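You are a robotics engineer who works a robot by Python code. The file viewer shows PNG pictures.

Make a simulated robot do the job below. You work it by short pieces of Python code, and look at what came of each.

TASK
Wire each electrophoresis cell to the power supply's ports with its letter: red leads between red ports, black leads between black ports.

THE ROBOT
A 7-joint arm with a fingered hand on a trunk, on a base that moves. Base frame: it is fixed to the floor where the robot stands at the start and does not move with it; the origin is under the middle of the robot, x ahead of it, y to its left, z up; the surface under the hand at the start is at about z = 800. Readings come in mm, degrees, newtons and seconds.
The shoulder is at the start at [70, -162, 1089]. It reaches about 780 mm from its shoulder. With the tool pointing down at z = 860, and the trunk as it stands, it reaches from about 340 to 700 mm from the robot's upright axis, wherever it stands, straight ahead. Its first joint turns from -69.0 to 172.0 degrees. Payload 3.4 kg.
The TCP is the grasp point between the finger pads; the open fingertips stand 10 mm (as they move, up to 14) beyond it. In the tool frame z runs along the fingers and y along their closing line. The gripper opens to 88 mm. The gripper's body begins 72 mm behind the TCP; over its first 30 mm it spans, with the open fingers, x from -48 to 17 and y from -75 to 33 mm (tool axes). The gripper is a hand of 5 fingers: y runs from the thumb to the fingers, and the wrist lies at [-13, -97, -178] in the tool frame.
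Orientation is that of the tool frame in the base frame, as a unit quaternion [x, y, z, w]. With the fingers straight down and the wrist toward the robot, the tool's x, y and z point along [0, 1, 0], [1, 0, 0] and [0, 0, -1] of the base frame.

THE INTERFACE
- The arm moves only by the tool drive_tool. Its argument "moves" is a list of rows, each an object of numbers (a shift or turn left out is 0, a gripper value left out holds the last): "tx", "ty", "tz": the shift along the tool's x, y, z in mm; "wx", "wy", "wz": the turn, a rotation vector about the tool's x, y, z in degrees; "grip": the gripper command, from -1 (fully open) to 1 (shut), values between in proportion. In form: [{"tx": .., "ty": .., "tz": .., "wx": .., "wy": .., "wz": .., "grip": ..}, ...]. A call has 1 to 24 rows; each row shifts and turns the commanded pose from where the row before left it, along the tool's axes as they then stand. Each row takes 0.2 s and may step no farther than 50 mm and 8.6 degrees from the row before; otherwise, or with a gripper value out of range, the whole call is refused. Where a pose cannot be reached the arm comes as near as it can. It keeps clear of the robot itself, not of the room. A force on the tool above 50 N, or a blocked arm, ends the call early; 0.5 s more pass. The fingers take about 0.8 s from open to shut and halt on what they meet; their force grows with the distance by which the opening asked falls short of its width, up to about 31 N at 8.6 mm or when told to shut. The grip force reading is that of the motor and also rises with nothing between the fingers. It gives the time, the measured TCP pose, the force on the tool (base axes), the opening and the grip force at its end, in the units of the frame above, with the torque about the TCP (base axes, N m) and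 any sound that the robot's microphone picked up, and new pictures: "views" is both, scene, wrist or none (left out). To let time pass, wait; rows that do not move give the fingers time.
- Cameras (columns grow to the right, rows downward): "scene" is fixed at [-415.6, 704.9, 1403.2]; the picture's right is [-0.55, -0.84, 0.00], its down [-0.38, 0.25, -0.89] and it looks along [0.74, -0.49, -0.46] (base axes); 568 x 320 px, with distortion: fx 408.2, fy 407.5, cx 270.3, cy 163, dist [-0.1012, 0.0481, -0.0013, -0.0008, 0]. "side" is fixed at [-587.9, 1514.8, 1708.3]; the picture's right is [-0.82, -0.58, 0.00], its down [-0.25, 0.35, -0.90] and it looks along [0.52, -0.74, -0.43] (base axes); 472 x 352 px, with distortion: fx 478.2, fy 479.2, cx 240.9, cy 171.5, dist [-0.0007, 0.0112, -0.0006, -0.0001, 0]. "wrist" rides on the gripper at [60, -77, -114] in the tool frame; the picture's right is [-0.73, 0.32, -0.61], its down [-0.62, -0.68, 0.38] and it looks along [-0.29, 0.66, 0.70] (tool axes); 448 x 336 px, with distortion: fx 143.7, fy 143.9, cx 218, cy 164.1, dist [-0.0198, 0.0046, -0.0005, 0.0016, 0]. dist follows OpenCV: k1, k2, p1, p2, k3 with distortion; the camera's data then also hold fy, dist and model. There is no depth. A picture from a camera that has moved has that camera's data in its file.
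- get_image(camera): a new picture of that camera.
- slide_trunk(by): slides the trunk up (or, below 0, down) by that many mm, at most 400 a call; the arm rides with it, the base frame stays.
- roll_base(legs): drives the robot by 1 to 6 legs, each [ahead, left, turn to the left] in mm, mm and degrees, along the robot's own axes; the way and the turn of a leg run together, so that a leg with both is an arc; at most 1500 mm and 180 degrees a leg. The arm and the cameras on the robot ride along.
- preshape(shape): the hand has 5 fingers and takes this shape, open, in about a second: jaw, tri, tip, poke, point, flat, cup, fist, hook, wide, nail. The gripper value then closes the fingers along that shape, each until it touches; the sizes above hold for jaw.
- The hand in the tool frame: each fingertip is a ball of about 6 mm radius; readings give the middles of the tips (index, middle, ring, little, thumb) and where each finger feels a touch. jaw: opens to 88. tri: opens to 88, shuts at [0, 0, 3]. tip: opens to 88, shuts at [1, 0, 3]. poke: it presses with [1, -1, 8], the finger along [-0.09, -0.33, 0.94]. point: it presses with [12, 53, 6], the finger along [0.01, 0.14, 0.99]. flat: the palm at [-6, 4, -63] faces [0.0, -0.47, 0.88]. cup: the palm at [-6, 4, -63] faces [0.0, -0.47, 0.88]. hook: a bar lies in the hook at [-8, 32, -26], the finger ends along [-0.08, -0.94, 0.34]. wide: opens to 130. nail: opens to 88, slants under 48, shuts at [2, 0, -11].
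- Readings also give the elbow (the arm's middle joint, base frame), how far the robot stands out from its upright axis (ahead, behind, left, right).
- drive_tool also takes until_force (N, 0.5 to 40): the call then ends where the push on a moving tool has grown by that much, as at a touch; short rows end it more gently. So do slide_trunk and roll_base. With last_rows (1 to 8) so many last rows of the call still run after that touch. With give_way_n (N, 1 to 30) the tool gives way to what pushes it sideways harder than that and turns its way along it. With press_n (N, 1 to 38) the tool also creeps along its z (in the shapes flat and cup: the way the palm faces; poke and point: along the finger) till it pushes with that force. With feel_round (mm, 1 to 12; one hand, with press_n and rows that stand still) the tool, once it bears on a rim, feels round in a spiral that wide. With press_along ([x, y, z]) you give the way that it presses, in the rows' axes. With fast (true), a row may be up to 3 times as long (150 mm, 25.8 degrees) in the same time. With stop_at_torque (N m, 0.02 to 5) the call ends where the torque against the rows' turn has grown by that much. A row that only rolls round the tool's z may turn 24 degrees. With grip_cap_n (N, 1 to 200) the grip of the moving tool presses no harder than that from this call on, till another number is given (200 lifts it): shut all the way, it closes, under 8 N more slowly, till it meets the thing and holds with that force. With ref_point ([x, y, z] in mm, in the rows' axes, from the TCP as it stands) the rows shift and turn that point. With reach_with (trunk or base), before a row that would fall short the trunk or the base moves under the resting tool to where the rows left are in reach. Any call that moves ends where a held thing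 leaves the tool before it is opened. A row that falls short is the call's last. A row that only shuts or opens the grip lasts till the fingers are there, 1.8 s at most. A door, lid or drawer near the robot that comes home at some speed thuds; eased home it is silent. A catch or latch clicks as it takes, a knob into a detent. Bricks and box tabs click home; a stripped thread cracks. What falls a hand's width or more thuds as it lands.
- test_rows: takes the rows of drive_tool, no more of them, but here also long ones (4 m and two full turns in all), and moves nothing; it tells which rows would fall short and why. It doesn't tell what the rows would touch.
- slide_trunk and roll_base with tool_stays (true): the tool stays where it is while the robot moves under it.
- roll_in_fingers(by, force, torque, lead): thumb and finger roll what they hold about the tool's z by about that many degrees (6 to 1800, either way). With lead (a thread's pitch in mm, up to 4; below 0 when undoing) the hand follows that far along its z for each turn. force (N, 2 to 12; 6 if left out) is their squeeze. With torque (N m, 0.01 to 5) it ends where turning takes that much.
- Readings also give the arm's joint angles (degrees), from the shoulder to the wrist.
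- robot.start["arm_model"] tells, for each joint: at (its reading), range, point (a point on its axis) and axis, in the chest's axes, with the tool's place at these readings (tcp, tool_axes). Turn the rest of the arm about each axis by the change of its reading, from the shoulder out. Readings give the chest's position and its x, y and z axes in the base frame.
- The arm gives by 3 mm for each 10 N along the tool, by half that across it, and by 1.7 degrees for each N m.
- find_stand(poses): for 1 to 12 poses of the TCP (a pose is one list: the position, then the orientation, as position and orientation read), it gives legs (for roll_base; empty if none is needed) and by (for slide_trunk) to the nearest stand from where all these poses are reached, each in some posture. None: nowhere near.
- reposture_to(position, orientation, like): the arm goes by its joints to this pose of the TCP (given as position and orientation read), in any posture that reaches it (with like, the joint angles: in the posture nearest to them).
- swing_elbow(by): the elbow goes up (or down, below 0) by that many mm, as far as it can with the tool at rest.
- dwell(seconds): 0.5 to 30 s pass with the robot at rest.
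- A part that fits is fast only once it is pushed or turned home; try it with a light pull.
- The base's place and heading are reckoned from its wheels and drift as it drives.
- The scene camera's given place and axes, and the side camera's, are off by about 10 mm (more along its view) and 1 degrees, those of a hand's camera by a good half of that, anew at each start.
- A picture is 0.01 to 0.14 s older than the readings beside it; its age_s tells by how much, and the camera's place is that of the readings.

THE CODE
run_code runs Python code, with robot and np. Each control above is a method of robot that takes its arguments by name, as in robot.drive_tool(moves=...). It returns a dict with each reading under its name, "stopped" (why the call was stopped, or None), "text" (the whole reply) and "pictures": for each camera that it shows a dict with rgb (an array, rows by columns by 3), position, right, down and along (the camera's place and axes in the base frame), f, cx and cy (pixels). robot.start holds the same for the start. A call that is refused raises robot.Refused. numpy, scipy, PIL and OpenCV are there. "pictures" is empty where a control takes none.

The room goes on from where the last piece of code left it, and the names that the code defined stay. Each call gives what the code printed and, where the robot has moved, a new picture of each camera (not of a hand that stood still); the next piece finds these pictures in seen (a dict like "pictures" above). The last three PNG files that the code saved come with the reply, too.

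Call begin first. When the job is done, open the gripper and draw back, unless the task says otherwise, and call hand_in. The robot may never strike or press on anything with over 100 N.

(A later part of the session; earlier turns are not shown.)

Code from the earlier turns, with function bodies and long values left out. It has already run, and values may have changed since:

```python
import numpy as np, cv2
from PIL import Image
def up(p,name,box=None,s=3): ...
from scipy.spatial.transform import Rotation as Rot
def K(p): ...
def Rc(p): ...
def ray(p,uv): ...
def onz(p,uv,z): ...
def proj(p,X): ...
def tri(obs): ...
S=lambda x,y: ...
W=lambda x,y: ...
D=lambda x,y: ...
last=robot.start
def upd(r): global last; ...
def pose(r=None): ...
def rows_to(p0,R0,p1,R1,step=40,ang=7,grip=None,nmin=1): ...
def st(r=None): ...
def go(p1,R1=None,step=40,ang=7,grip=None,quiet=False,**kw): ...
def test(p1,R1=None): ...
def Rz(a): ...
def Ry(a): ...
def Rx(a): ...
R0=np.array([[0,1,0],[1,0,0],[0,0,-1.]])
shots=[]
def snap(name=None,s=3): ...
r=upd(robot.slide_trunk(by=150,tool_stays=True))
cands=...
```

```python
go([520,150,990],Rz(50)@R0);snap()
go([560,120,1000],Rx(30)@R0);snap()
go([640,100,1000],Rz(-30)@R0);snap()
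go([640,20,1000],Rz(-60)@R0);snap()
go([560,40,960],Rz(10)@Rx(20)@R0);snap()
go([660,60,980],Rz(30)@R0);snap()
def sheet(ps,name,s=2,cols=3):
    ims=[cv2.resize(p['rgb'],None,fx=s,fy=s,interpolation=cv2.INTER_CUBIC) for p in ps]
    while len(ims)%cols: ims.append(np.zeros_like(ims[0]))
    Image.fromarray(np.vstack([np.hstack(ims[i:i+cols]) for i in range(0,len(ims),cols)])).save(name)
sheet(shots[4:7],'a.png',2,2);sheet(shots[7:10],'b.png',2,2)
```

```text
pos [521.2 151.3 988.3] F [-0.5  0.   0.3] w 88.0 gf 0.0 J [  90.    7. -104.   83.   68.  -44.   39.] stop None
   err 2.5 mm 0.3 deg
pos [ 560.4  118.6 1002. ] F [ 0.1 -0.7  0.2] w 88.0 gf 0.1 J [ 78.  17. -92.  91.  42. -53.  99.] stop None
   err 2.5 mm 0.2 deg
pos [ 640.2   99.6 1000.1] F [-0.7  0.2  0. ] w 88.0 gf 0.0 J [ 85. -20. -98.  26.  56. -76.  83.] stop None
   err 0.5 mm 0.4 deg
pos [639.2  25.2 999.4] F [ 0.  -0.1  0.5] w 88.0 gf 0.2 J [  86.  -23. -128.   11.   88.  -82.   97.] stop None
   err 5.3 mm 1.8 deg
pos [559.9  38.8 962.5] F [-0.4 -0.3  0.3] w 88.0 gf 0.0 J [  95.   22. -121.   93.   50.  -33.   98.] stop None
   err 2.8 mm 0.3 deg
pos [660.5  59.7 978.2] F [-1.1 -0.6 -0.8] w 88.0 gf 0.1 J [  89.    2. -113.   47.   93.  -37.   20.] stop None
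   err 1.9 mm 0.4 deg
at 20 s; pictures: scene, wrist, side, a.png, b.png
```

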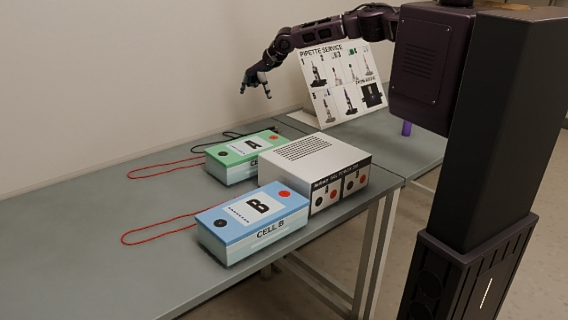

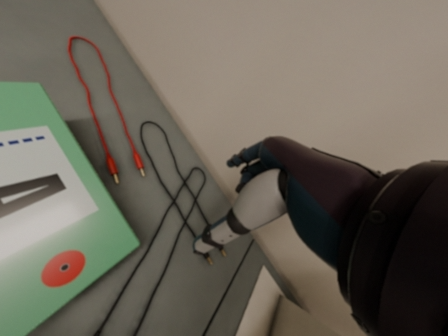

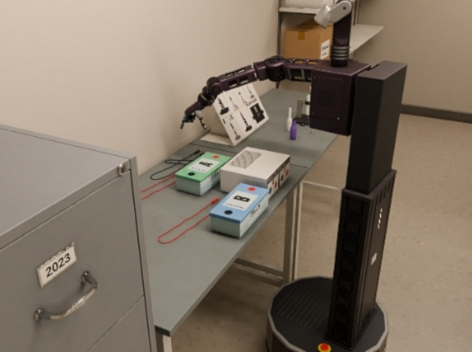

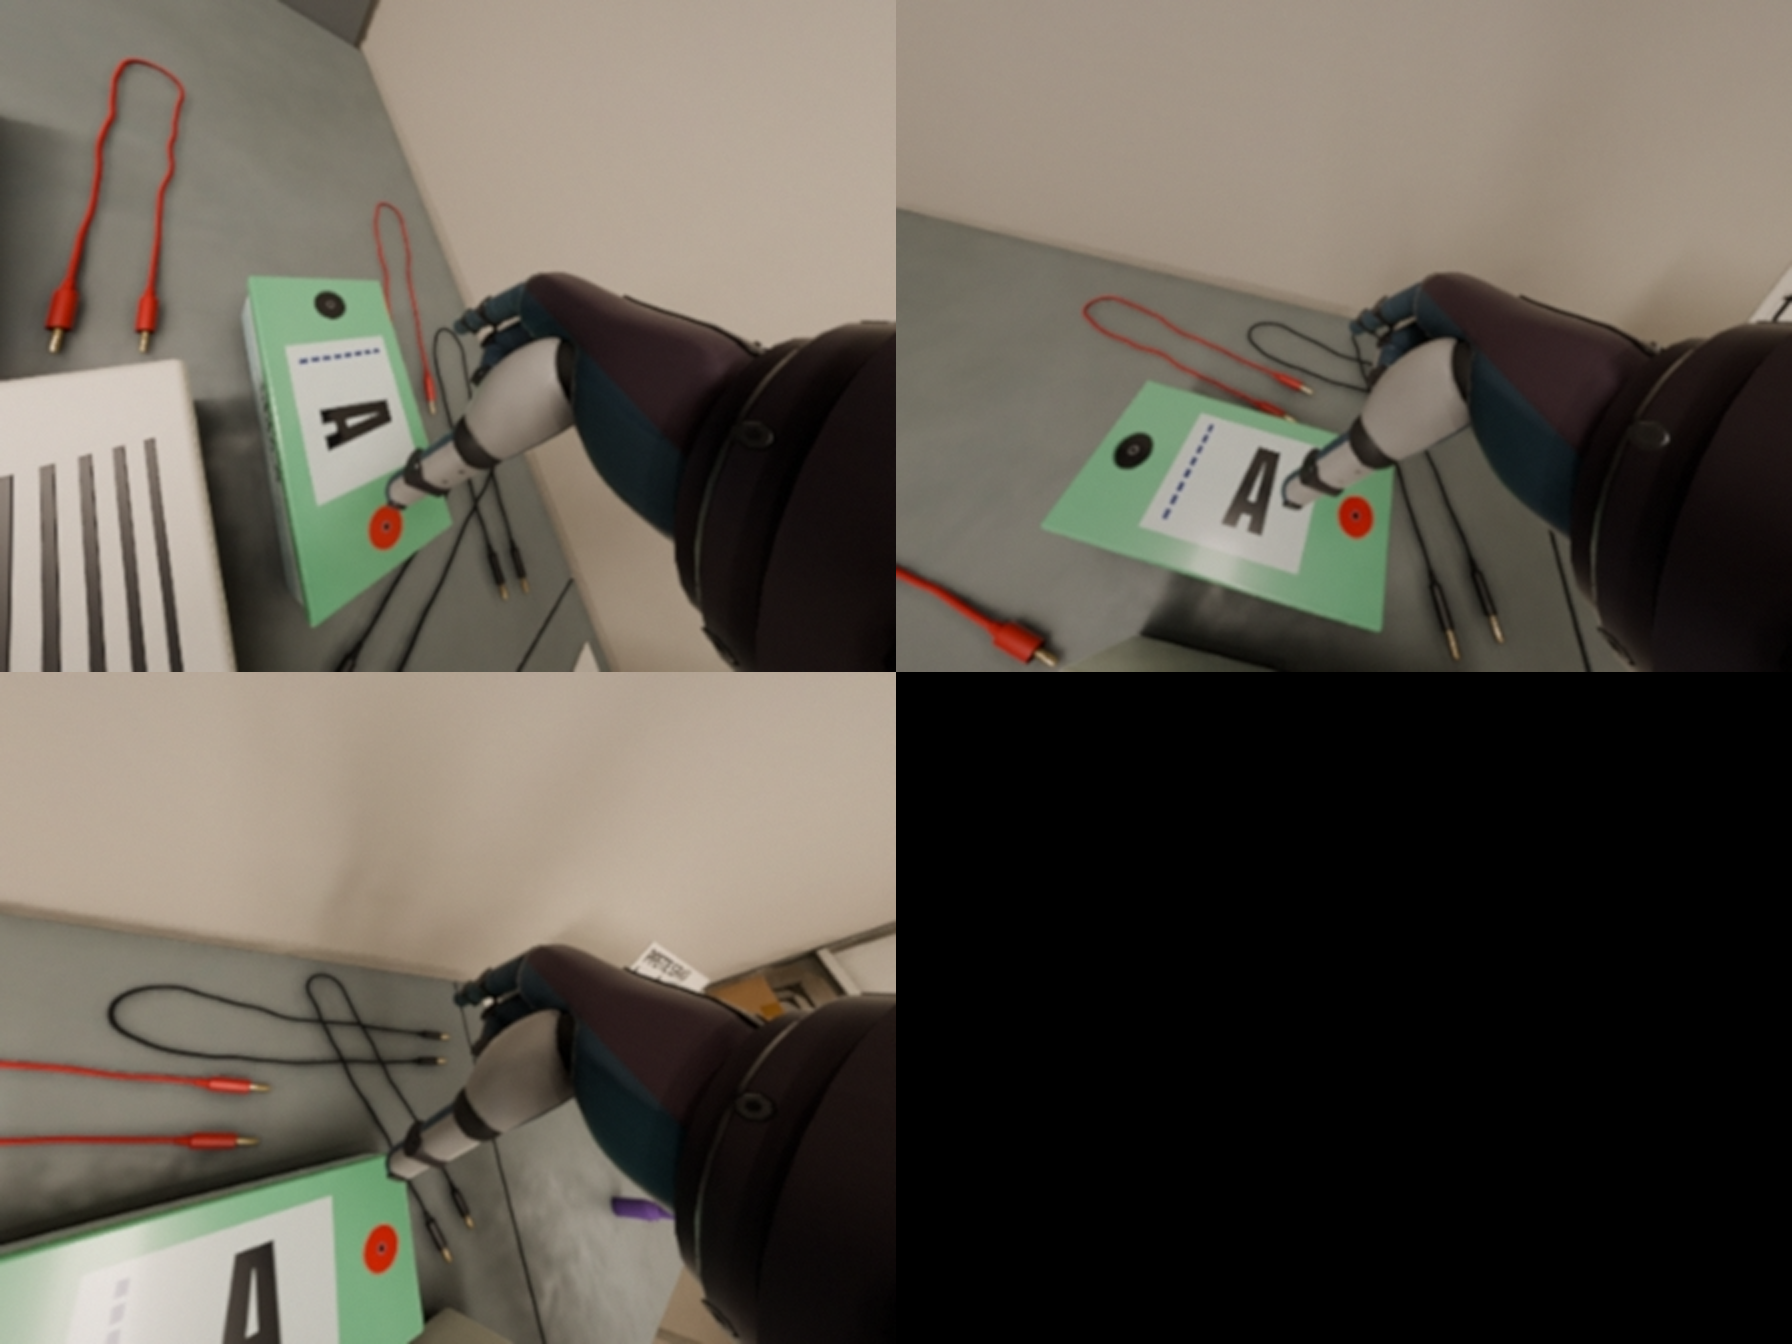

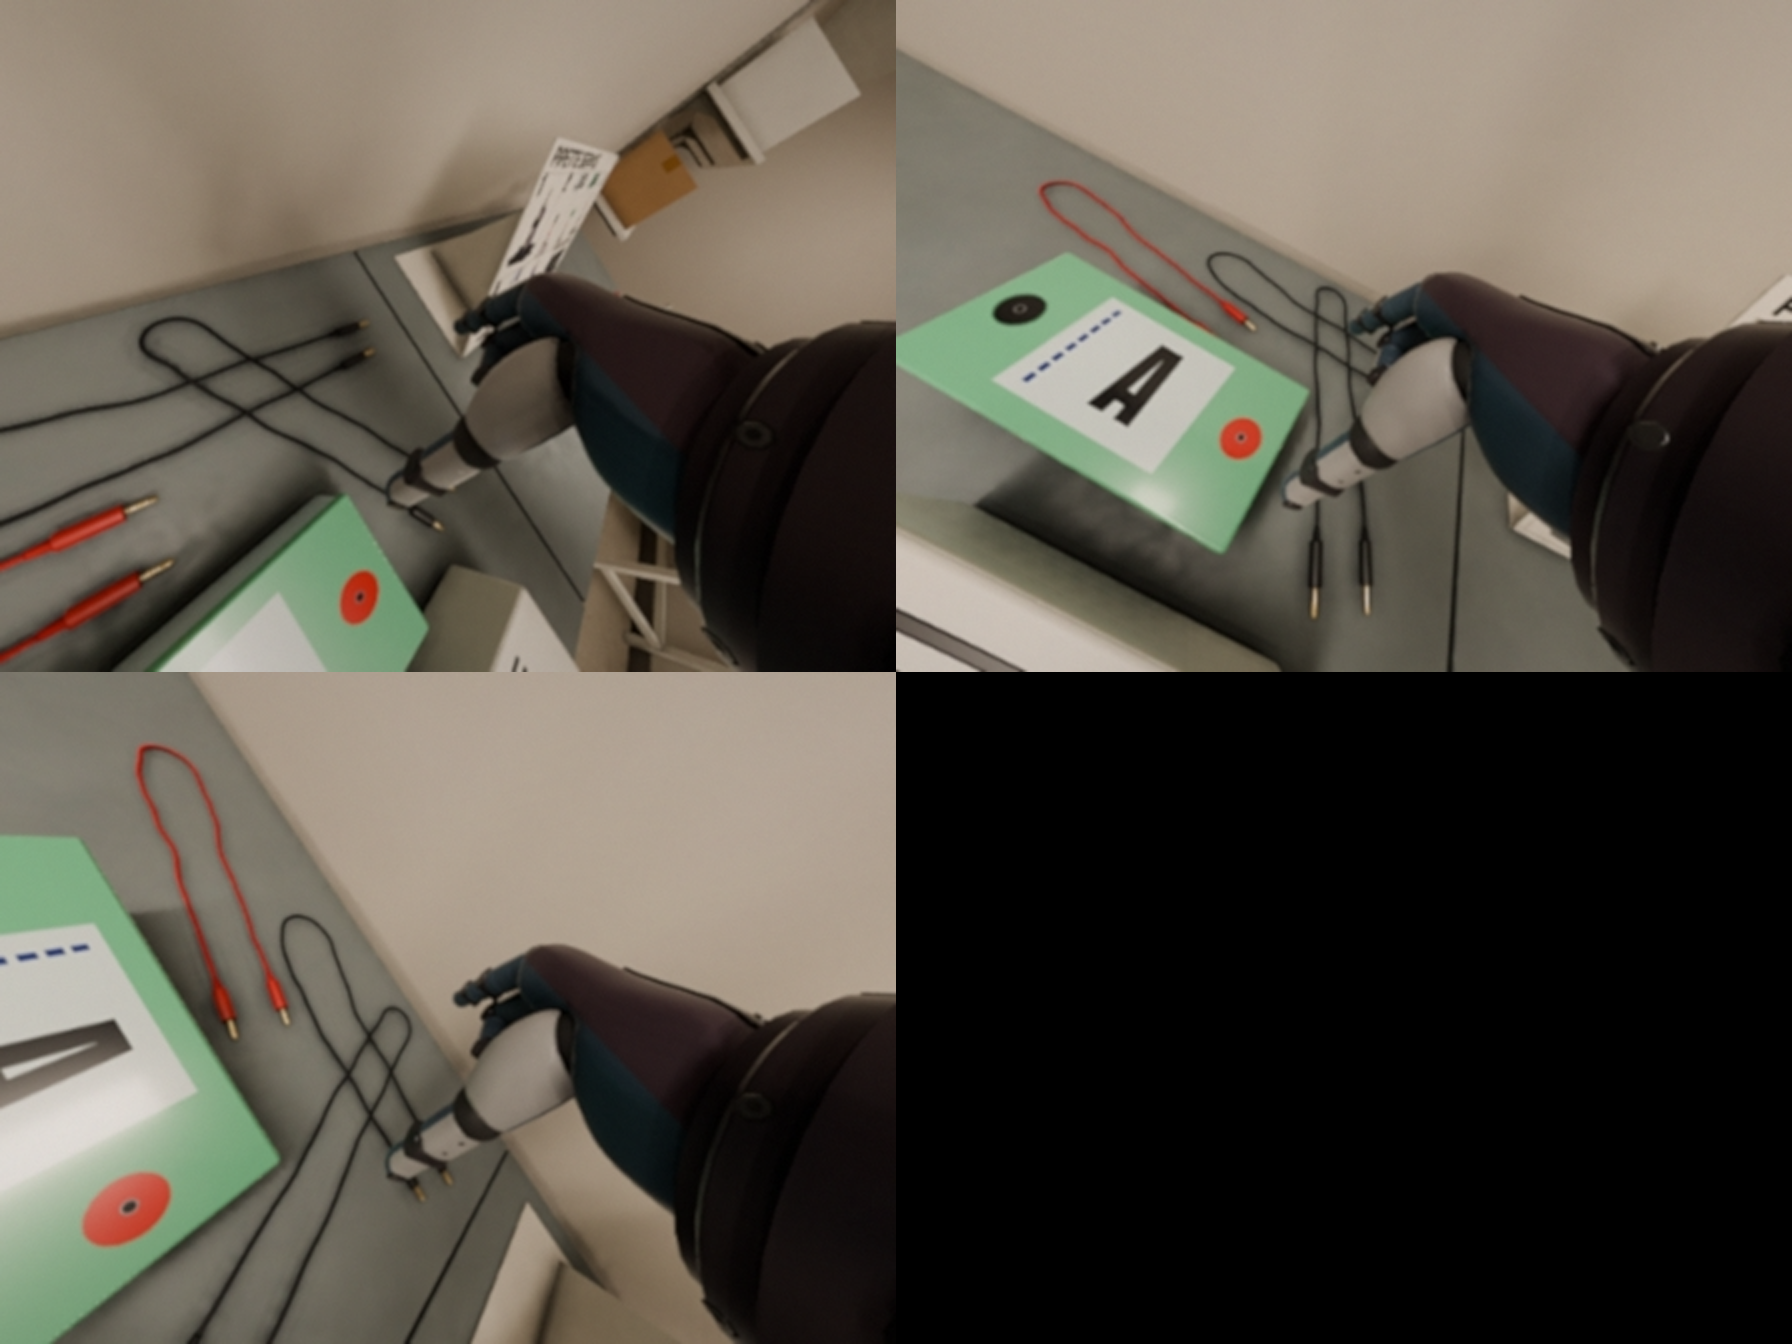

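```python
from scipy.optimize import least_squares
def T2(x,y,ox=0,oy=0): return ((x-ox+.5)/2-.5,(y-oy+.5)/2-.5)
O={0:{k:W(*v) for k,v in dict(Ar=(323,386),L1=(133,200),L2=(318,322),L3=(219,393),C2=(409,365),k1a=(405,571),k1b=(459,576),k2a=(551,429),k2b=(573,415),r2b=(352,304)).items()},
1:{k:W(*v) for k,v in dict(Ar=(476,538),Ab=(166,364),L1=(295,361),L2=(463,464),L3=(390,568),L4=(166,457),C1=(208,282),C2=(543,495),k1a=(536,703),k1b=(584,696),k2a=(647,521),k2b=(663,503),r2b=(462,414)).items()},
2:{k:W(*v) for k,v in dict(Ab=(454,555),L1=(529,531),L2=(647,599),L4=(472,641),C1=(464,469),k1a=(693,793),k1b=(726,783),r2b=(606,526),r1a=(244,862),r1b=(316,771)).items()},
3:{k:W(*v) for k,v in dict(Ar=(501,715),Ab=(251,450),L1=(381,465),L2=(514,612),L3=(385,745),L4=(197,557),C1=(331,372),C2=(594,664),C3=(446,867),C4=(33,467),k1a=(508,946),k1b=(568,952),r2b=(532,532)).items()},
4:{k:T2(*v) for k,v in dict(Ar=(386,526),Ab=(330,304),L1=(384,338),L3=(318,505),L4=(286,346),C1=(380,281),C2=(452,523),k2a=(505,598),k2b=(526,591),r2b=(433,413),r1a=(54,352),r1b=(143,352)).items()},
5:{k:T2(*v,896) for k,v in dict(Ar=(1355,516),Ab=(1133,450),L1=(1201,414),L3=(1298,573),L4=(1139,525),C1=(1149,381),C3=(1381,631),C4=(1041,526),k1a=(1457,659),k1b=(1500,642),r2b=(1312,392),r1b=(1056,664)).items()},
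6:{k:T2(*v,0,672) for k,v in dict(Ar=(381,1248),L2=(331,1196),k1a=(449,1260),k1b=(471,1227),k2a=(446,1061),k2b=(449,1037),r2b=(271,1088),r2a=(258,1141)).items()},
7:{k:T2(*v) for k,v in dict(Ar=(360,597),L2=(279,593),C3=(428,628),k2a=(375,351),k2b=(368,323),r2b=(157,498),r2a=(172,563),k1a=(442,529)).items()},
8:{k:T2(*v,896) for k,v in dict(Ar=(1241,437),Ab=(1020,308),L1=(1114,297),L2=(1234,368),L3=(1154,473),L4=(992,379),C1=(1066,253),C2=(1309,391),C3=(1223,552),k1a=(1314,618),k1b=(1367,614),r2b=(1254,330)).items()},
9:{k:T2(*v,0,672) for k,v in dict(Ar=(129,1207),L1=(94,924),L2=(197,1091),C1=(78,838),C2=(279,1160),k2a=(423,1200),k2b=(450,1184),r2b=(287,1024),r2a=(235,1038)).items()}}
cal=np.zeros(6)
def cc(p,c=None):
    c=cal if c is None else c
    q=dict(p);R=Rc(p)
    q['position']=np.array(p['position'])+R.T@c[:3]
    R2=Rot.from_rotvec(np.radians(c[3:])).as_matrix()@R
    q['right'],q['down'],q['along']=R2
    return q
names=sorted({k for o in O.values() for k in o})
X0=np.array([tri([(shots[i],o[n]) for i,o in O.items() if n in o])[0] for n in names])
def res(v):
    X=dict(zip(names,v[6:].reshape(-1,3)));out=[]
    for i,o in O.items():
        q=cc(shots[i],v[:6]);out.append((proj(q,[X[n] for n in o])-np.array(list(o.values()))).ravel())
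    return np.concatenate(out+[v[:3]/20,v[3:6]/2])
print('before',np.sqrt(np.mean(res(np.r_[np.zeros(6),X0.ravel()])**2)))
s=least_squares(res,np.r_[np.zeros(6),X0.ravel()],loss='soft_l1',f_scale=.5)
cal=s.x[:6];print(np.round(cal,2).tolist(),'rms',np.sqrt(np.mean(s.fun**2)))
print(np.round(np.sqrt(np.diag(np.linalg.inv(s.jac.T@s.jac)))[:6]*.3,2).tolist())
LM=dict(zip(names,s.x[6:].reshape(-1,3)))
for n in names:print(n,LM[n])
for i,o in O.items():
    e=proj(cc(shots[i]),[LM[n] for n in o])-np.array(list(o.values()));print(i,e.mean(0).round(2).tolist(),np.abs(e).max().round(2))
```

```text
before 1.1288245920191284
[-3.17, -3.4, -3.29, 0.13, -0.11, -0.44] rms 0.36427095132058407
[0.38, 0.36, 0.38, 0.06, 0.07, 0.05]
Ab [514.1 256.5 876.2]
Ar [533.7  73.  876.6]
C1 [569.4 288.3 875.6]
C2 [594.9  52.6 875.5]
C3 [478.   40.2 876.8]
C4 [452.2 280.6 866.4]
L1 [560.9 225.8 876.2]
L2 [572.9 111.8 876.8]
L3 [487.6 101.6 876.2]
L4 [474.8 216.5 877.6]
k1a [480.7 -46.2 804.4]
k1b [502.2 -83.5 804.4]
k2a [698.3 -67.6 807.2]
k2b [734.4 -77.4 808.2]
r1a [343.6 240.8 802.6]
r1b [388.1 239.3 802.9]
r2a [613.4 152.6 809.4]
r2b [657.4 148.8 805.6]
0 [0.08, 0.05] 0.69
1 [0.03, 0.08] 1.34
2 [0.01, -0.16] 0.6
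3 [0.05, 0.1] 0.89
4 [0.06, -0.05] 0.87
5 [-0.12, -0.0] 0.42
6 [0.17, 0.73] 1.13
7 [-0.16, -0.36] 0.95
8 [0.23, 0.05] 1.35
9 [-0.21, -0.14] 0.67
at 20 s; pictures: none, as the robot has not moved
```

```python
def rect(p,o,eu,ev,nu,nv,cal_=True):
    q=cc(p) if cal_ else p
    U,V=np.meshgrid(np.arange(nu),np.arange(nv))
    X=np.array(o,float)+U[...,None]*np.array(eu,float)+V[...,None]*np.array(ev,float)
    c=(X.reshape(-1,3)-q['position'])@Rc(q).T
    x=c[:,0]/c[:,2];y=c[:,1]/c[:,2];r2=x*x+y*y;k1,k2,p1,p2,k3=q['dist']
    f=1+k1*r2+k2*r2*r2
    u=q['f']*(x*f+2*p1*x*y+p2*(r2+2*x*x))+q['cx'];v=q['fy']*(y*f+p1*(r2+2*y*y)+2*p2*x*y)+q['cy']
    u[c[:,2]<=1]=-10
    return cv2.remap(q['rgb'],u.reshape(nv,nu).astype(np.float32),v.reshape(nv,nu).astype(np.float32),cv2.INTER_CUBIC)
def top(p,x0,x1,y0,y1,z,s=1.,grid=50,cal_=True):
    im=rect(p,[x1,y1,z],[0,-1/s,0],[-1/s,0,0],int((y1-y0)*s),int((x1-x0)*s),cal_).copy()
    if grid:
        for x in range(int(np.ceil(x0/grid))*grid,int(x1),grid):
            for y in range(int(np.ceil(y0/grid))*grid,int(y1),grid):
                cv2.drawMarker(im,(int(round((y1-y)*s)),int(round((x1-x)*s))),(255,255,0),cv2.MARKER_CROSS,5)
            cv2.putText(im,str(x),(0,int((x1-x)*s)+4),0,.4,(0,255,255),1)
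        for y in range(int(np.ceil(y0/grid))*grid,int(y1),grid): cv2.putText(im,str(y),(int((y1-y)*s)-12,12),0,.4,(0,255,255),1)
    return im
def sv(im,n): Image.fromarray(im).save(n)
sv(np.vstack([top(shots[6],400,900,-200,650,804,1.4),top(shots[9],400,900,-200,650,804,1.4)]),'a.png')
sv(top(shots[4],200,900,-200,700,804,1.4),'b.png')
sv(top(shots[1],400,900,-300,600,804,1.4),'c.png')
```

```text
at 20 s; pictures: a.png, b.png, c.png
```

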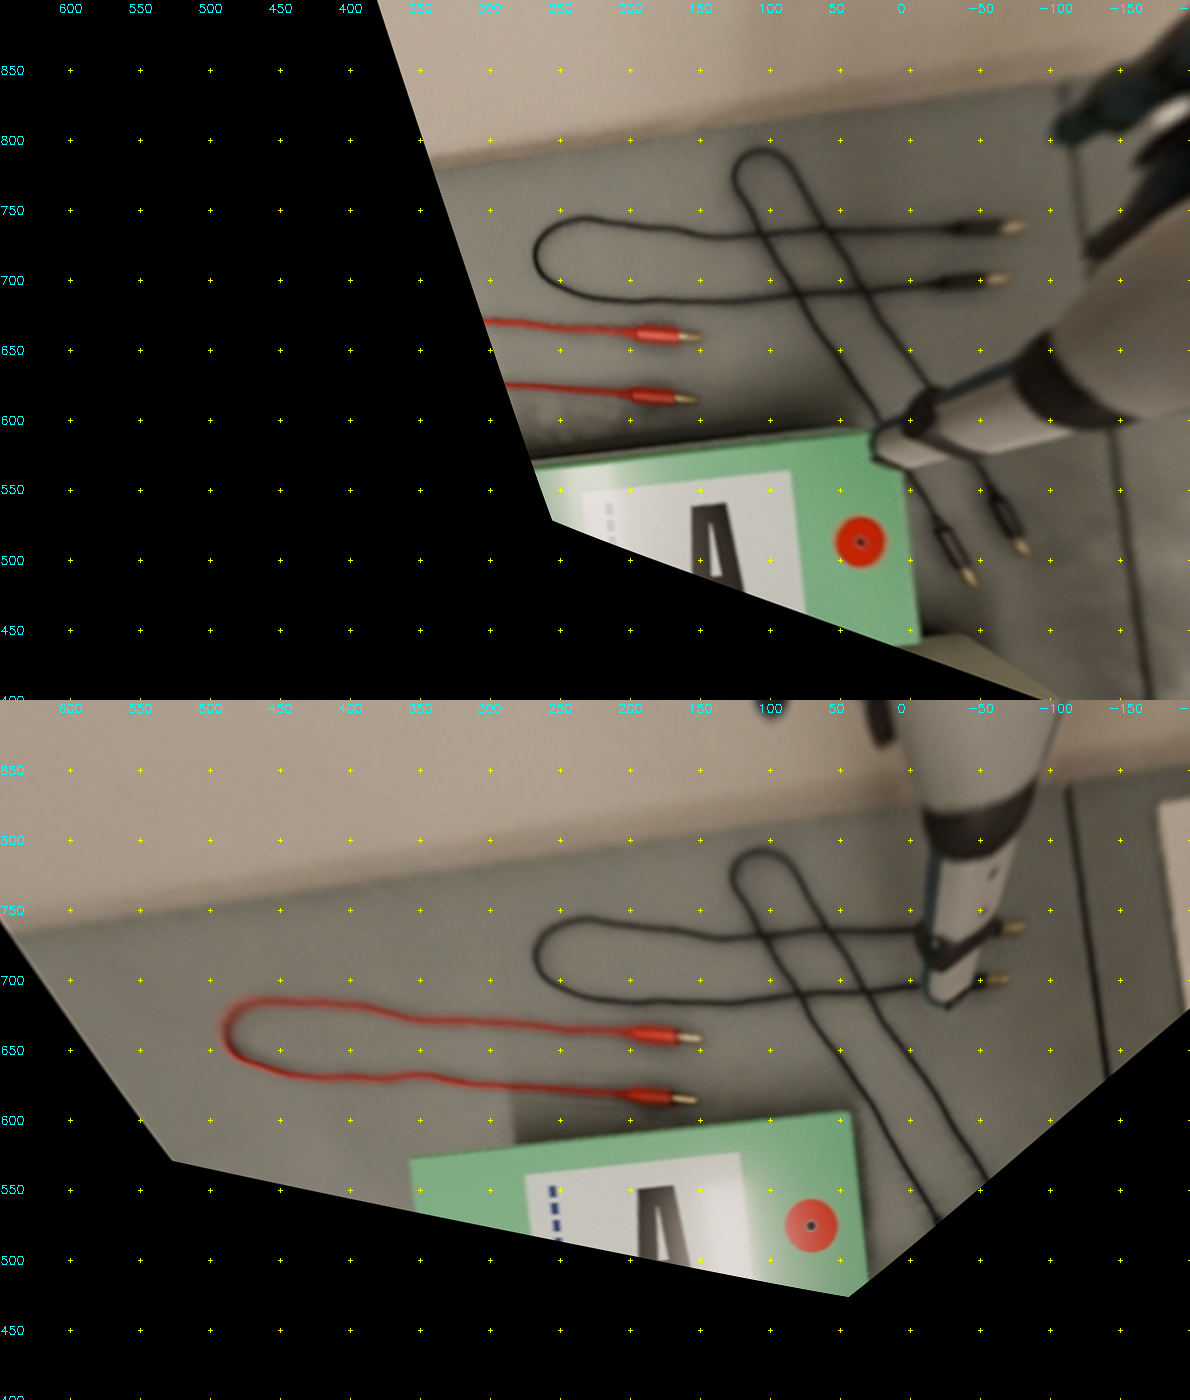

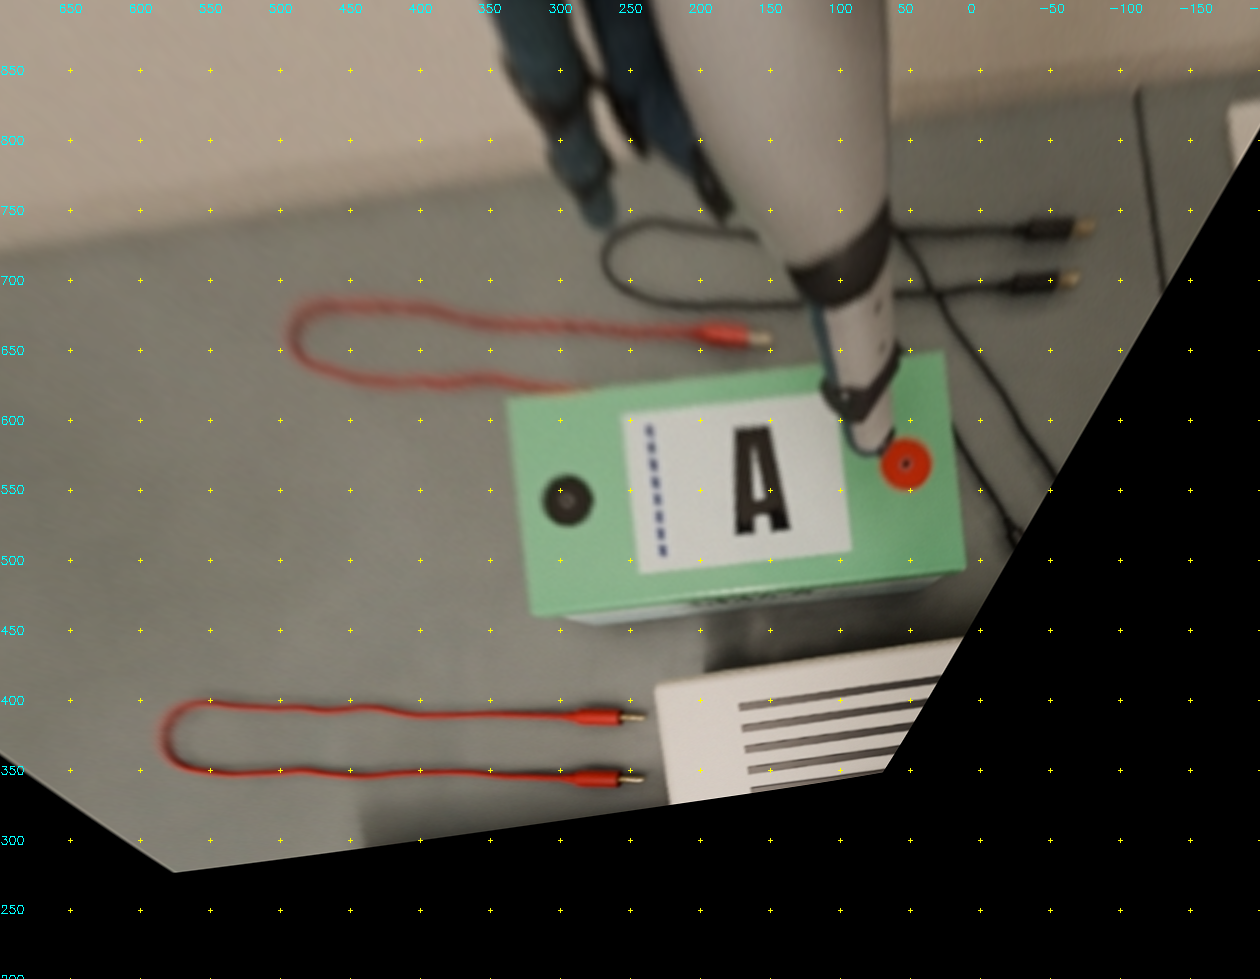

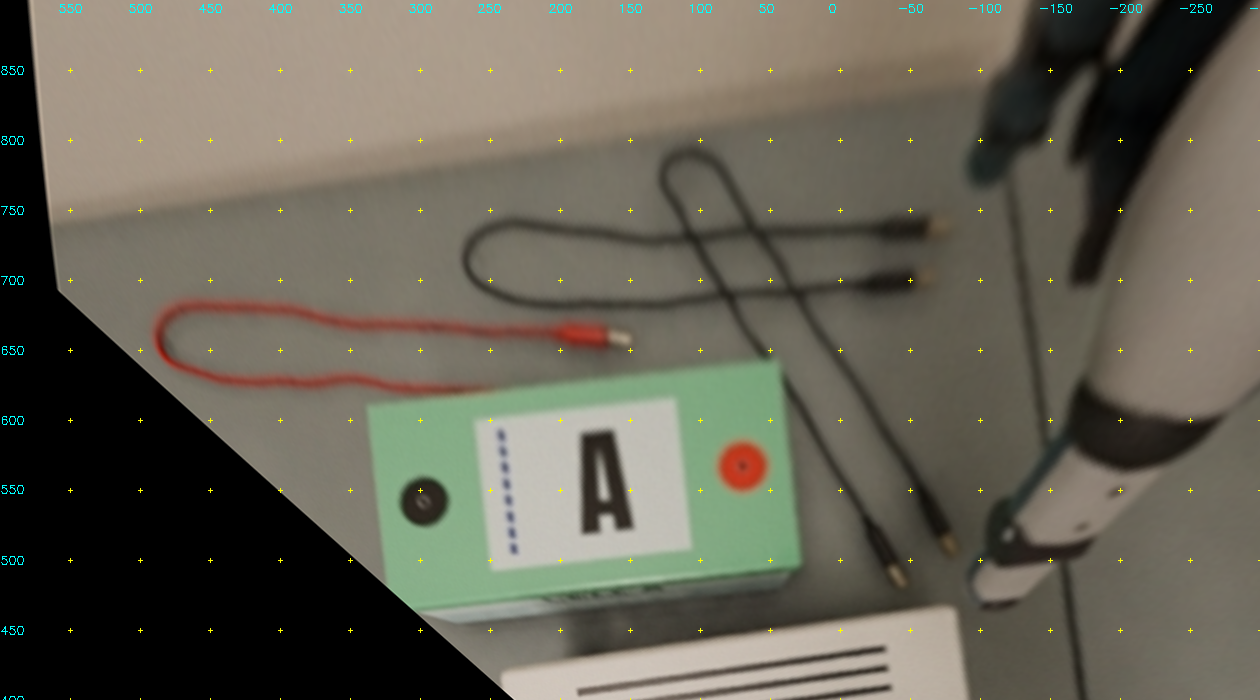

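```python
AM=robot.start['arm_model']
q0=np.array(AM['at']);QR=np.array(AM['range']);AP=np.array(AM['point']);AX=np.array(AM['axis']);AX/=np.linalg.norm(AX,axis=1)[:,None]
TC=np.array(AM['tcp']);TA=np.array(AM['tool_axes']).T
def rodr(a,t):
    Kx=np.array([[0,-a[2],a[1]],[a[2],0,-a[0]],[-a[1],a[0],0]]);return np.eye(3)+np.sin(t)*Kx+(1-np.cos(t))*Kx@Kx
def fk(q,full=False):
    R=np.eye(3);t=np.zeros(3);pts=[];axs=[]
    for i in range(7):
        pts.append(R@AP[i]+t);axs.append(R@AX[i])
        Ri=rodr(AX[i],np.radians(q[i]-q0[i]));t=t+R@(AP[i]-Ri@AP[i]);R=R@Ri
    if full: return R@TC+t,R@TA,np.array(pts),np.array(axs)
    return R@TC+t,R@TA
p,R=fk(last['joint angles']);Rch=np.array(last['chest axes']).T
print(Rch@p+last['chest position'],last['position'],(Rch@R).round(2).tolist(),pose()[1].round(2).tolist())
go([480,200,1100],Rz(30)@R0)
go([330,300,1150],Rz(60)@R0,grip=0.7)
print(last['text'])
a=robot.get_image(camera='scene')['pictures']['scene'];uv=proj(a,pose()[0])[0];print(uv)
up(a,'a.png',(int(uv[0])-60,0,int(uv[0])+140,130),6)
snap('b.png')
```

```text
[659.9  62.9 978.2] [660.5, 59.7, 978.2] [[-0.5, 0.86, -0.01], [0.86, 0.5, 0.0], [0.0, -0.01, -1.0]] [[-0.5, 0.86, -0.01], [0.86, 0.5, 0.0], [0.0, -0.0, -1.0]]
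pos [ 478.3  200.8 1098.3] F [-0.8  0.3  0.1] w 88.0 gf 0.0 J [ 108.   -4. -103.   89.   73.  -60.   72.] stop None
   err 2.5 mm 0.1 deg
pos [ 329.4  299.6 1149.4] F [ 0.1  0.6 -0.4] w 12.7 gf 0.0 J [108. -17. -87.  91.  78. -64.  55.] stop None
   err 0.9 mm 0.6 deg
clock: 24.2
position: [329.4, 299.6, 1149.4]
orientation: [0.262, 0.965, -0.003, 0.003]
force: [0.1, 0.6, -0.4]
wrist_torque: [-0.01, 0.05, -0.02]
width: 12.7
gripper_force: 0.0
shape: nail
fingertips: [[1.3, 11.6, -10.5], [-7.3, -3.4, -40.1], [-20.8, -6.3, -46.5], [-31.1, -7.2, -52.4], [2.2, -12.6, -12.0]]
joint angles: [108.1, -16.7, -86.8, 90.7, 77.6, -64.5, 55.1]
elbow: [341.0, -46.2, 1331.7]
joints allow a turn about the tool's z of: [20.0, -70.0]
trunk travel left (down, up): [-725.0, 215.0]
robot x, y, heading: [2.1, -1.0, 0.2]
stands out: [412.0, 261.0, 346.0, 261.0]
chest position: [0.7, 0.3, 1238.6]
chest axes: [[1.0, 0.0, -0.0007], [0.0, 1.0, 0.0], [0.0007, 0.0, 1.0]]
[238.8  87.1]
at 24 s; pictures: scene, wrist, side, a.png, b.png
```

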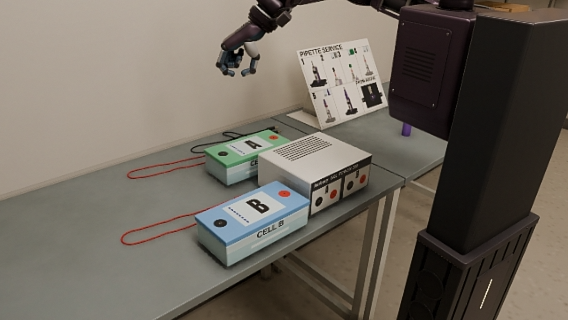

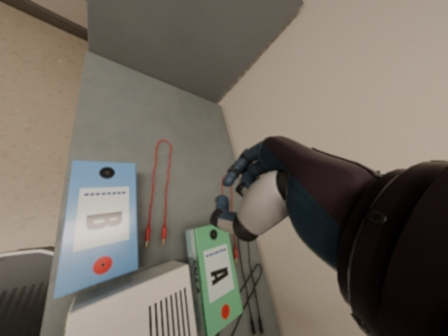

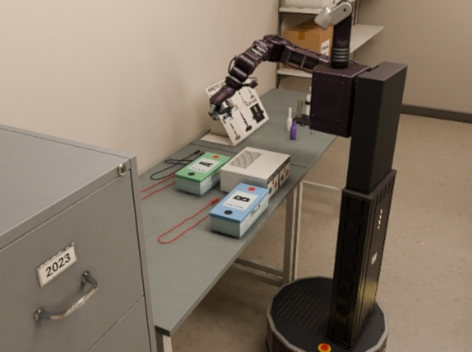

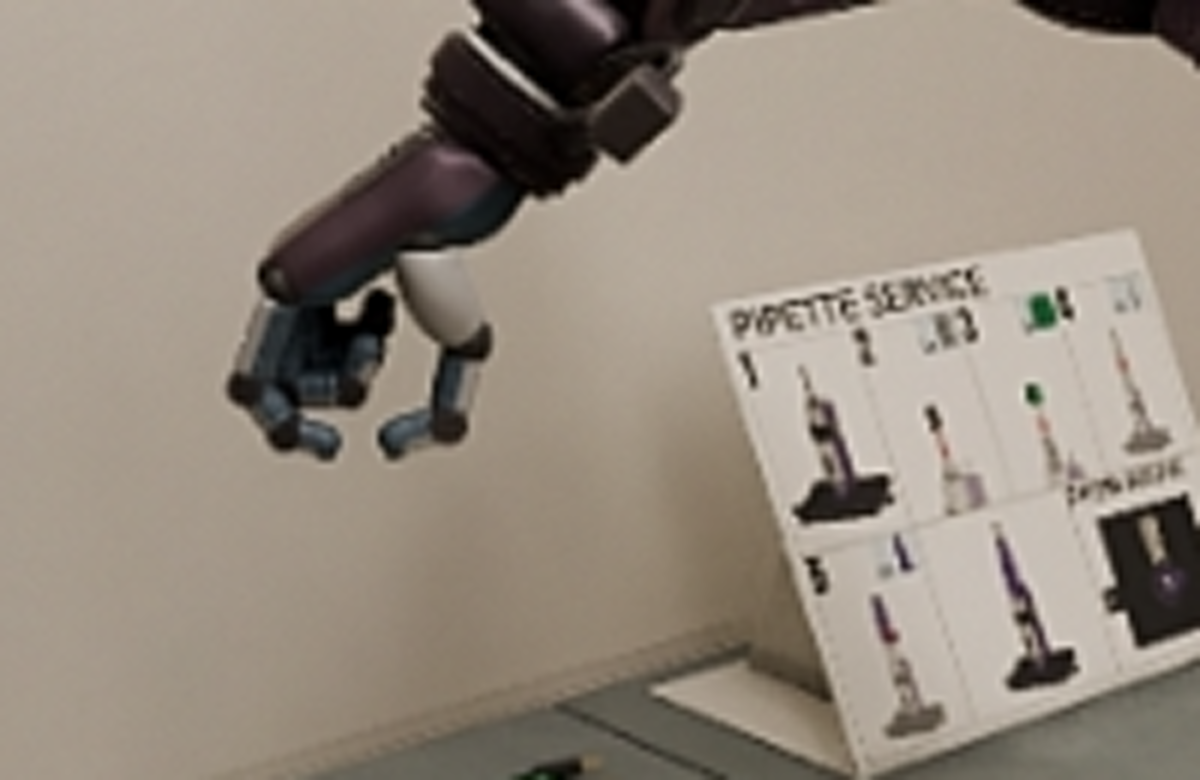

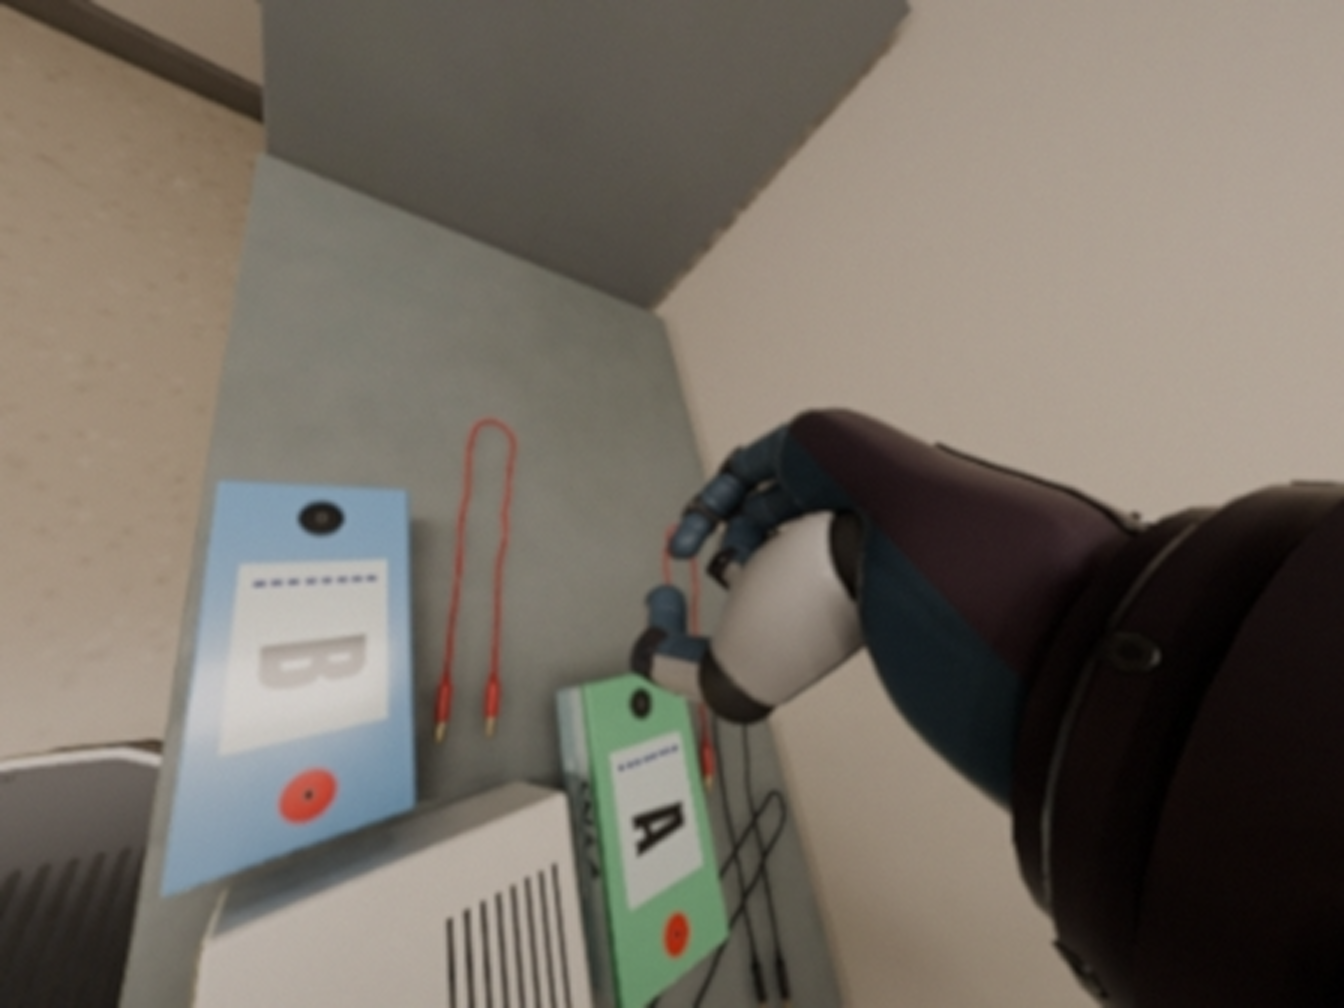

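```python
def grip(g,n=2,**kw):
    return upd(robot.drive_tool(moves=[dict(grip=g)]*n,**kw))
ims=[]
for sh in ['tip','tri','jaw']:
    upd(robot.preshape(shape=sh))
    for g in [0.4,0.75]:
        grip(g);print(sh,g,last['width'],last['fingertips'])
    a=robot.get_image(camera='scene')['pictures']['scene'];w=robot.get_image(camera='wrist')['pictures']['wrist']
    ims.append(np.vstack([cv2.resize(a['rgb'][10:100,200:290],None,fx=6,fy=6,interpolation=cv2.INTER_CUBIC),cv2.resize(w['rgb'][120:255,170:305],None,fx=4,fy=4,interpolation=cv2.INTER_CUBIC)]))
sv(np.hstack(ims),'a.png')
```

```text
tip 0.4 24.4 [[0.3, 17.4, 3.1], [-6.7, -3.4, -39.0], [-20.8, -6.3, -46.5], [-29.8, -8.0, -52.7], [-0.8, -19.0, 2.9]]
tip 0.75 9.4 [[0.2, 11.8, 3.6], [-7.1, -3.7, -39.7], [-20.8, -6.6, -47.2], [-29.8, -8.0, -52.7], [-0.5, -12.3, 1.7]]
tri 0.4 25.3 [[6.7, 19.7, 3.8], [-6.2, 19.8, 2.8], [-21.1, -6.3, -45.7], [-30.5, -7.2, -51.6], [-0.3, -19.8, 3.2]]
tri 0.75 8.7 [[7.5, 10.5, 4.6], [-6.9, 11.1, 3.7], [-21.3, -5.9, -46.4], [-30.5, -7.2, -51.6], [0.0, -11.6, 3.3]]
jaw 0.4 28.2 [[5.2, 19.1, 2.9], [-9.0, 20.1, 3.0], [-22.6, 19.8, 0.0], [-35.3, 20.6, -10.0], [0.8, -19.6, 1.8]]
jaw 0.75 8.9 [[4.3, 11.2, 3.3], [-9.4, 10.9, 4.4], [-23.7, 12.2, 1.3], [-34.2, 13.9, -9.6], [0.5, -12.3, 2.7]]
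at 37 s; pictures: scene, wrist, side, a.png
```

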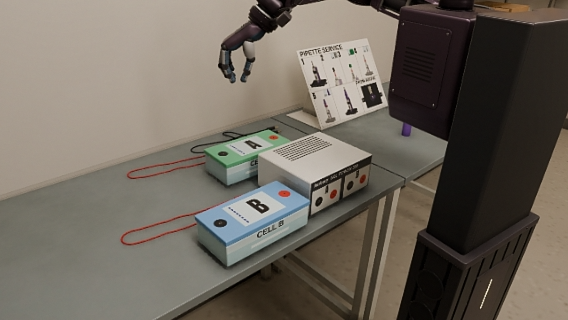

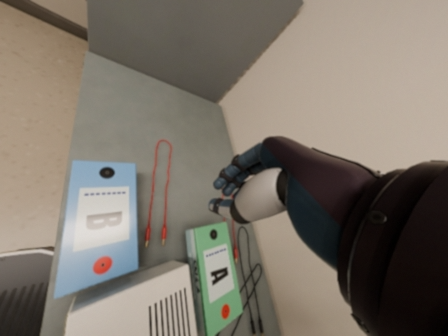

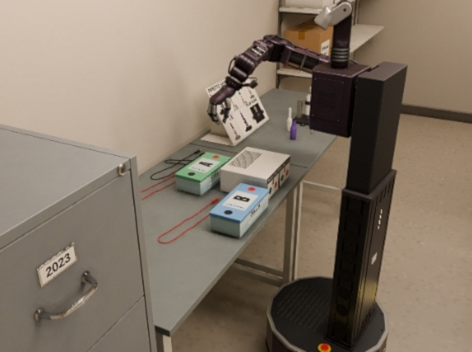

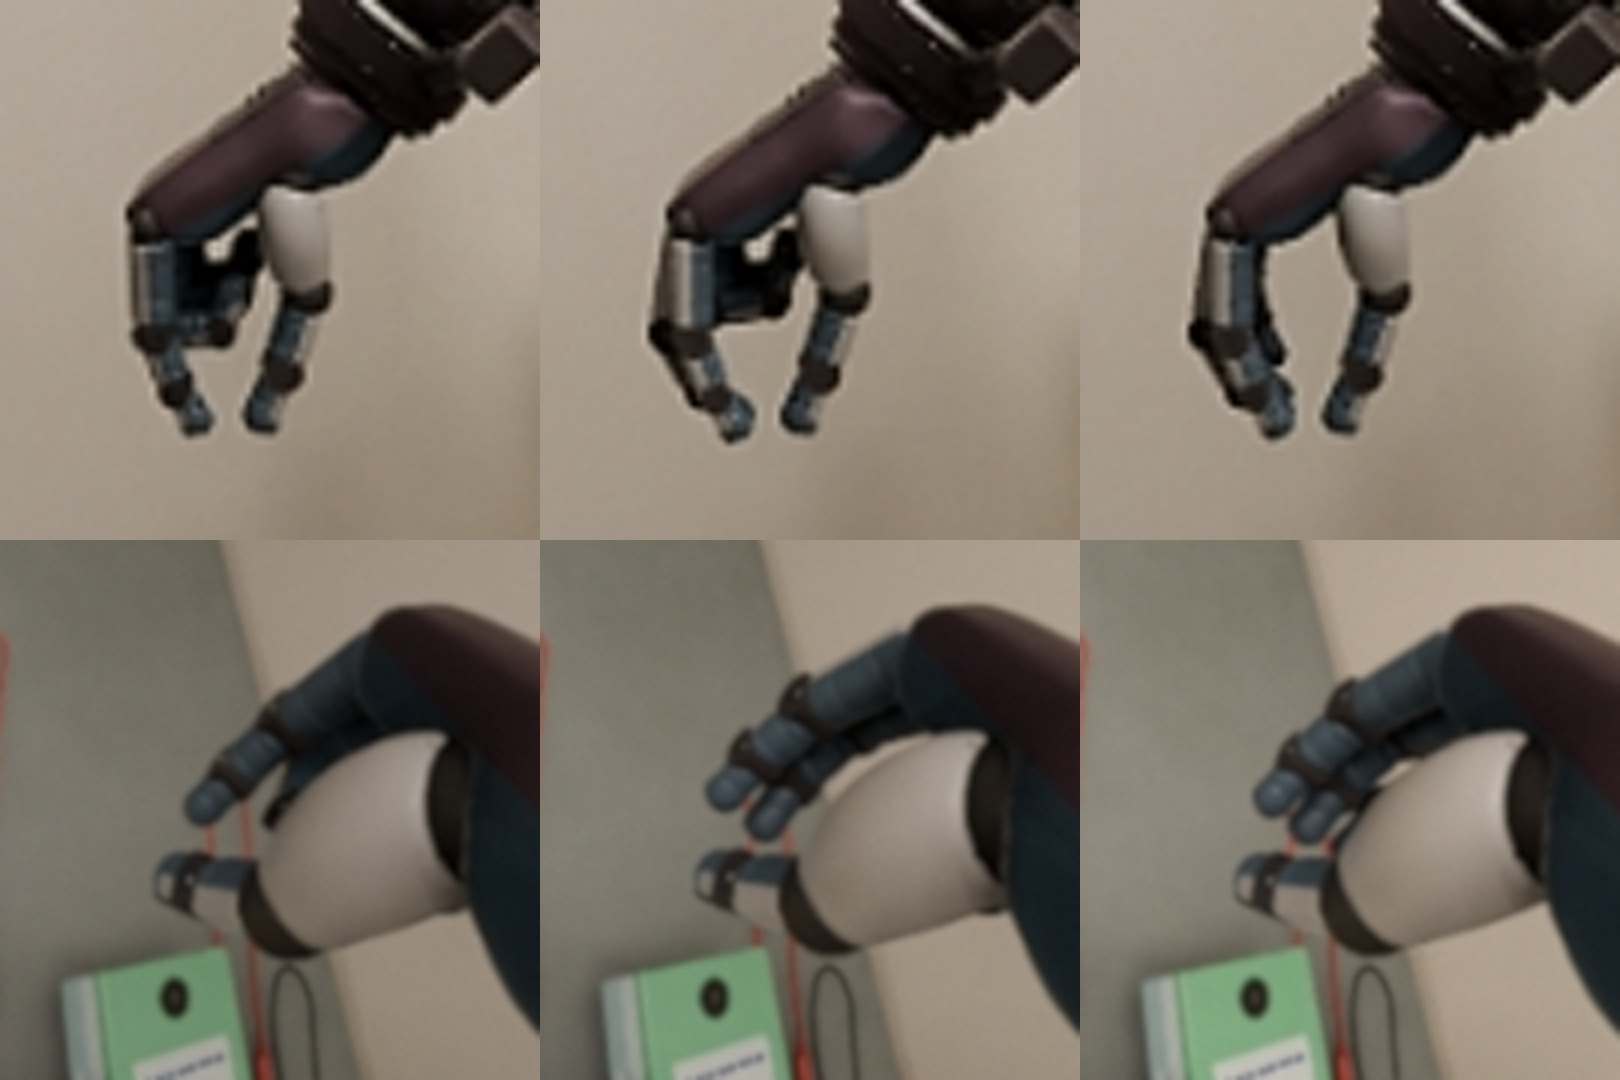

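```python
upd(robot.preshape(shape='tip'))
i0=len(shots)
for p,R in [([300,330,1020],Rz(70)@R0),([330,220,1000],Rz(40)@R0),([320,60,1040],Rz(50)@R0),([340,-100,1020],Rz(40)@R0)]:
    t=test(p,R);print(t[:200])
    if t.startswith('every'): go(p,R);snap()
print(i0,len(shots));sheet(shots[i0:],'a.png',2,2)
```

```text
every row is in reach
fingertips at the last pose, as now bent (base frame): [[317.0, 378.0, 1017.0], [307.0, 326.0, 1056.0], [317.0, 318.0, 1061.0], [327.0, 315.0, 1067.0], [283.0, 286.0, 1018.0]]
pos [ 298.9  333.8 1018.1] F [-0.5 -0.5  0. ] w 82.3 gf 0.1 J [ 85. -23. -94.  88.  59. -61.  48.] stop None
   err 4.4 mm 0.5 deg
every row is in reach
fingertips at the last pose, as now bent (base frame): [[369.0, 249.0, 999.0], [334.0, 210.0, 1042.0], [340.0, 198.0, 1048.0], [346.0, 190.0, 1053.0], [293.0, 186.0, 1001.0]]
pos [ 332.1  218.7 1000.4] F [-0.1 -0.8  0.8] w 82.3 gf 0.1 J [ 84.  -8. -97. 112.  46. -81.  84.] stop None
   err 2.5 mm 0.4 deg
every row is in reach
fingertips at the last pose, as now bent (base frame): [[350.0, 96.0, 1039.0], [323.0, 51.0, 1081.0], [331.0, 41.0, 1087.0], [338.0, 34.0, 1092.0], [286.0, 21.0, 1040.0]]
pos [ 318.9   57.7 1039.9] F [-0.2  0.2  0.4] w 82.3 gf 0.1 J [ 101.   23. -106.  143.   49.  -65.   82.] stop None
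   err 2.6 mm 0.3 deg
would fall short: row 1, 2 (row 1: joint 4 at its end (1 is at the shoulder); short by 66.0 mm and 4.0 degrees; the last pose is in reach with the trunk moved by 100.0 mm; with reach_with the robot lo
11 14
at 42 s; pictures: scene, wrist, side, a.png
```

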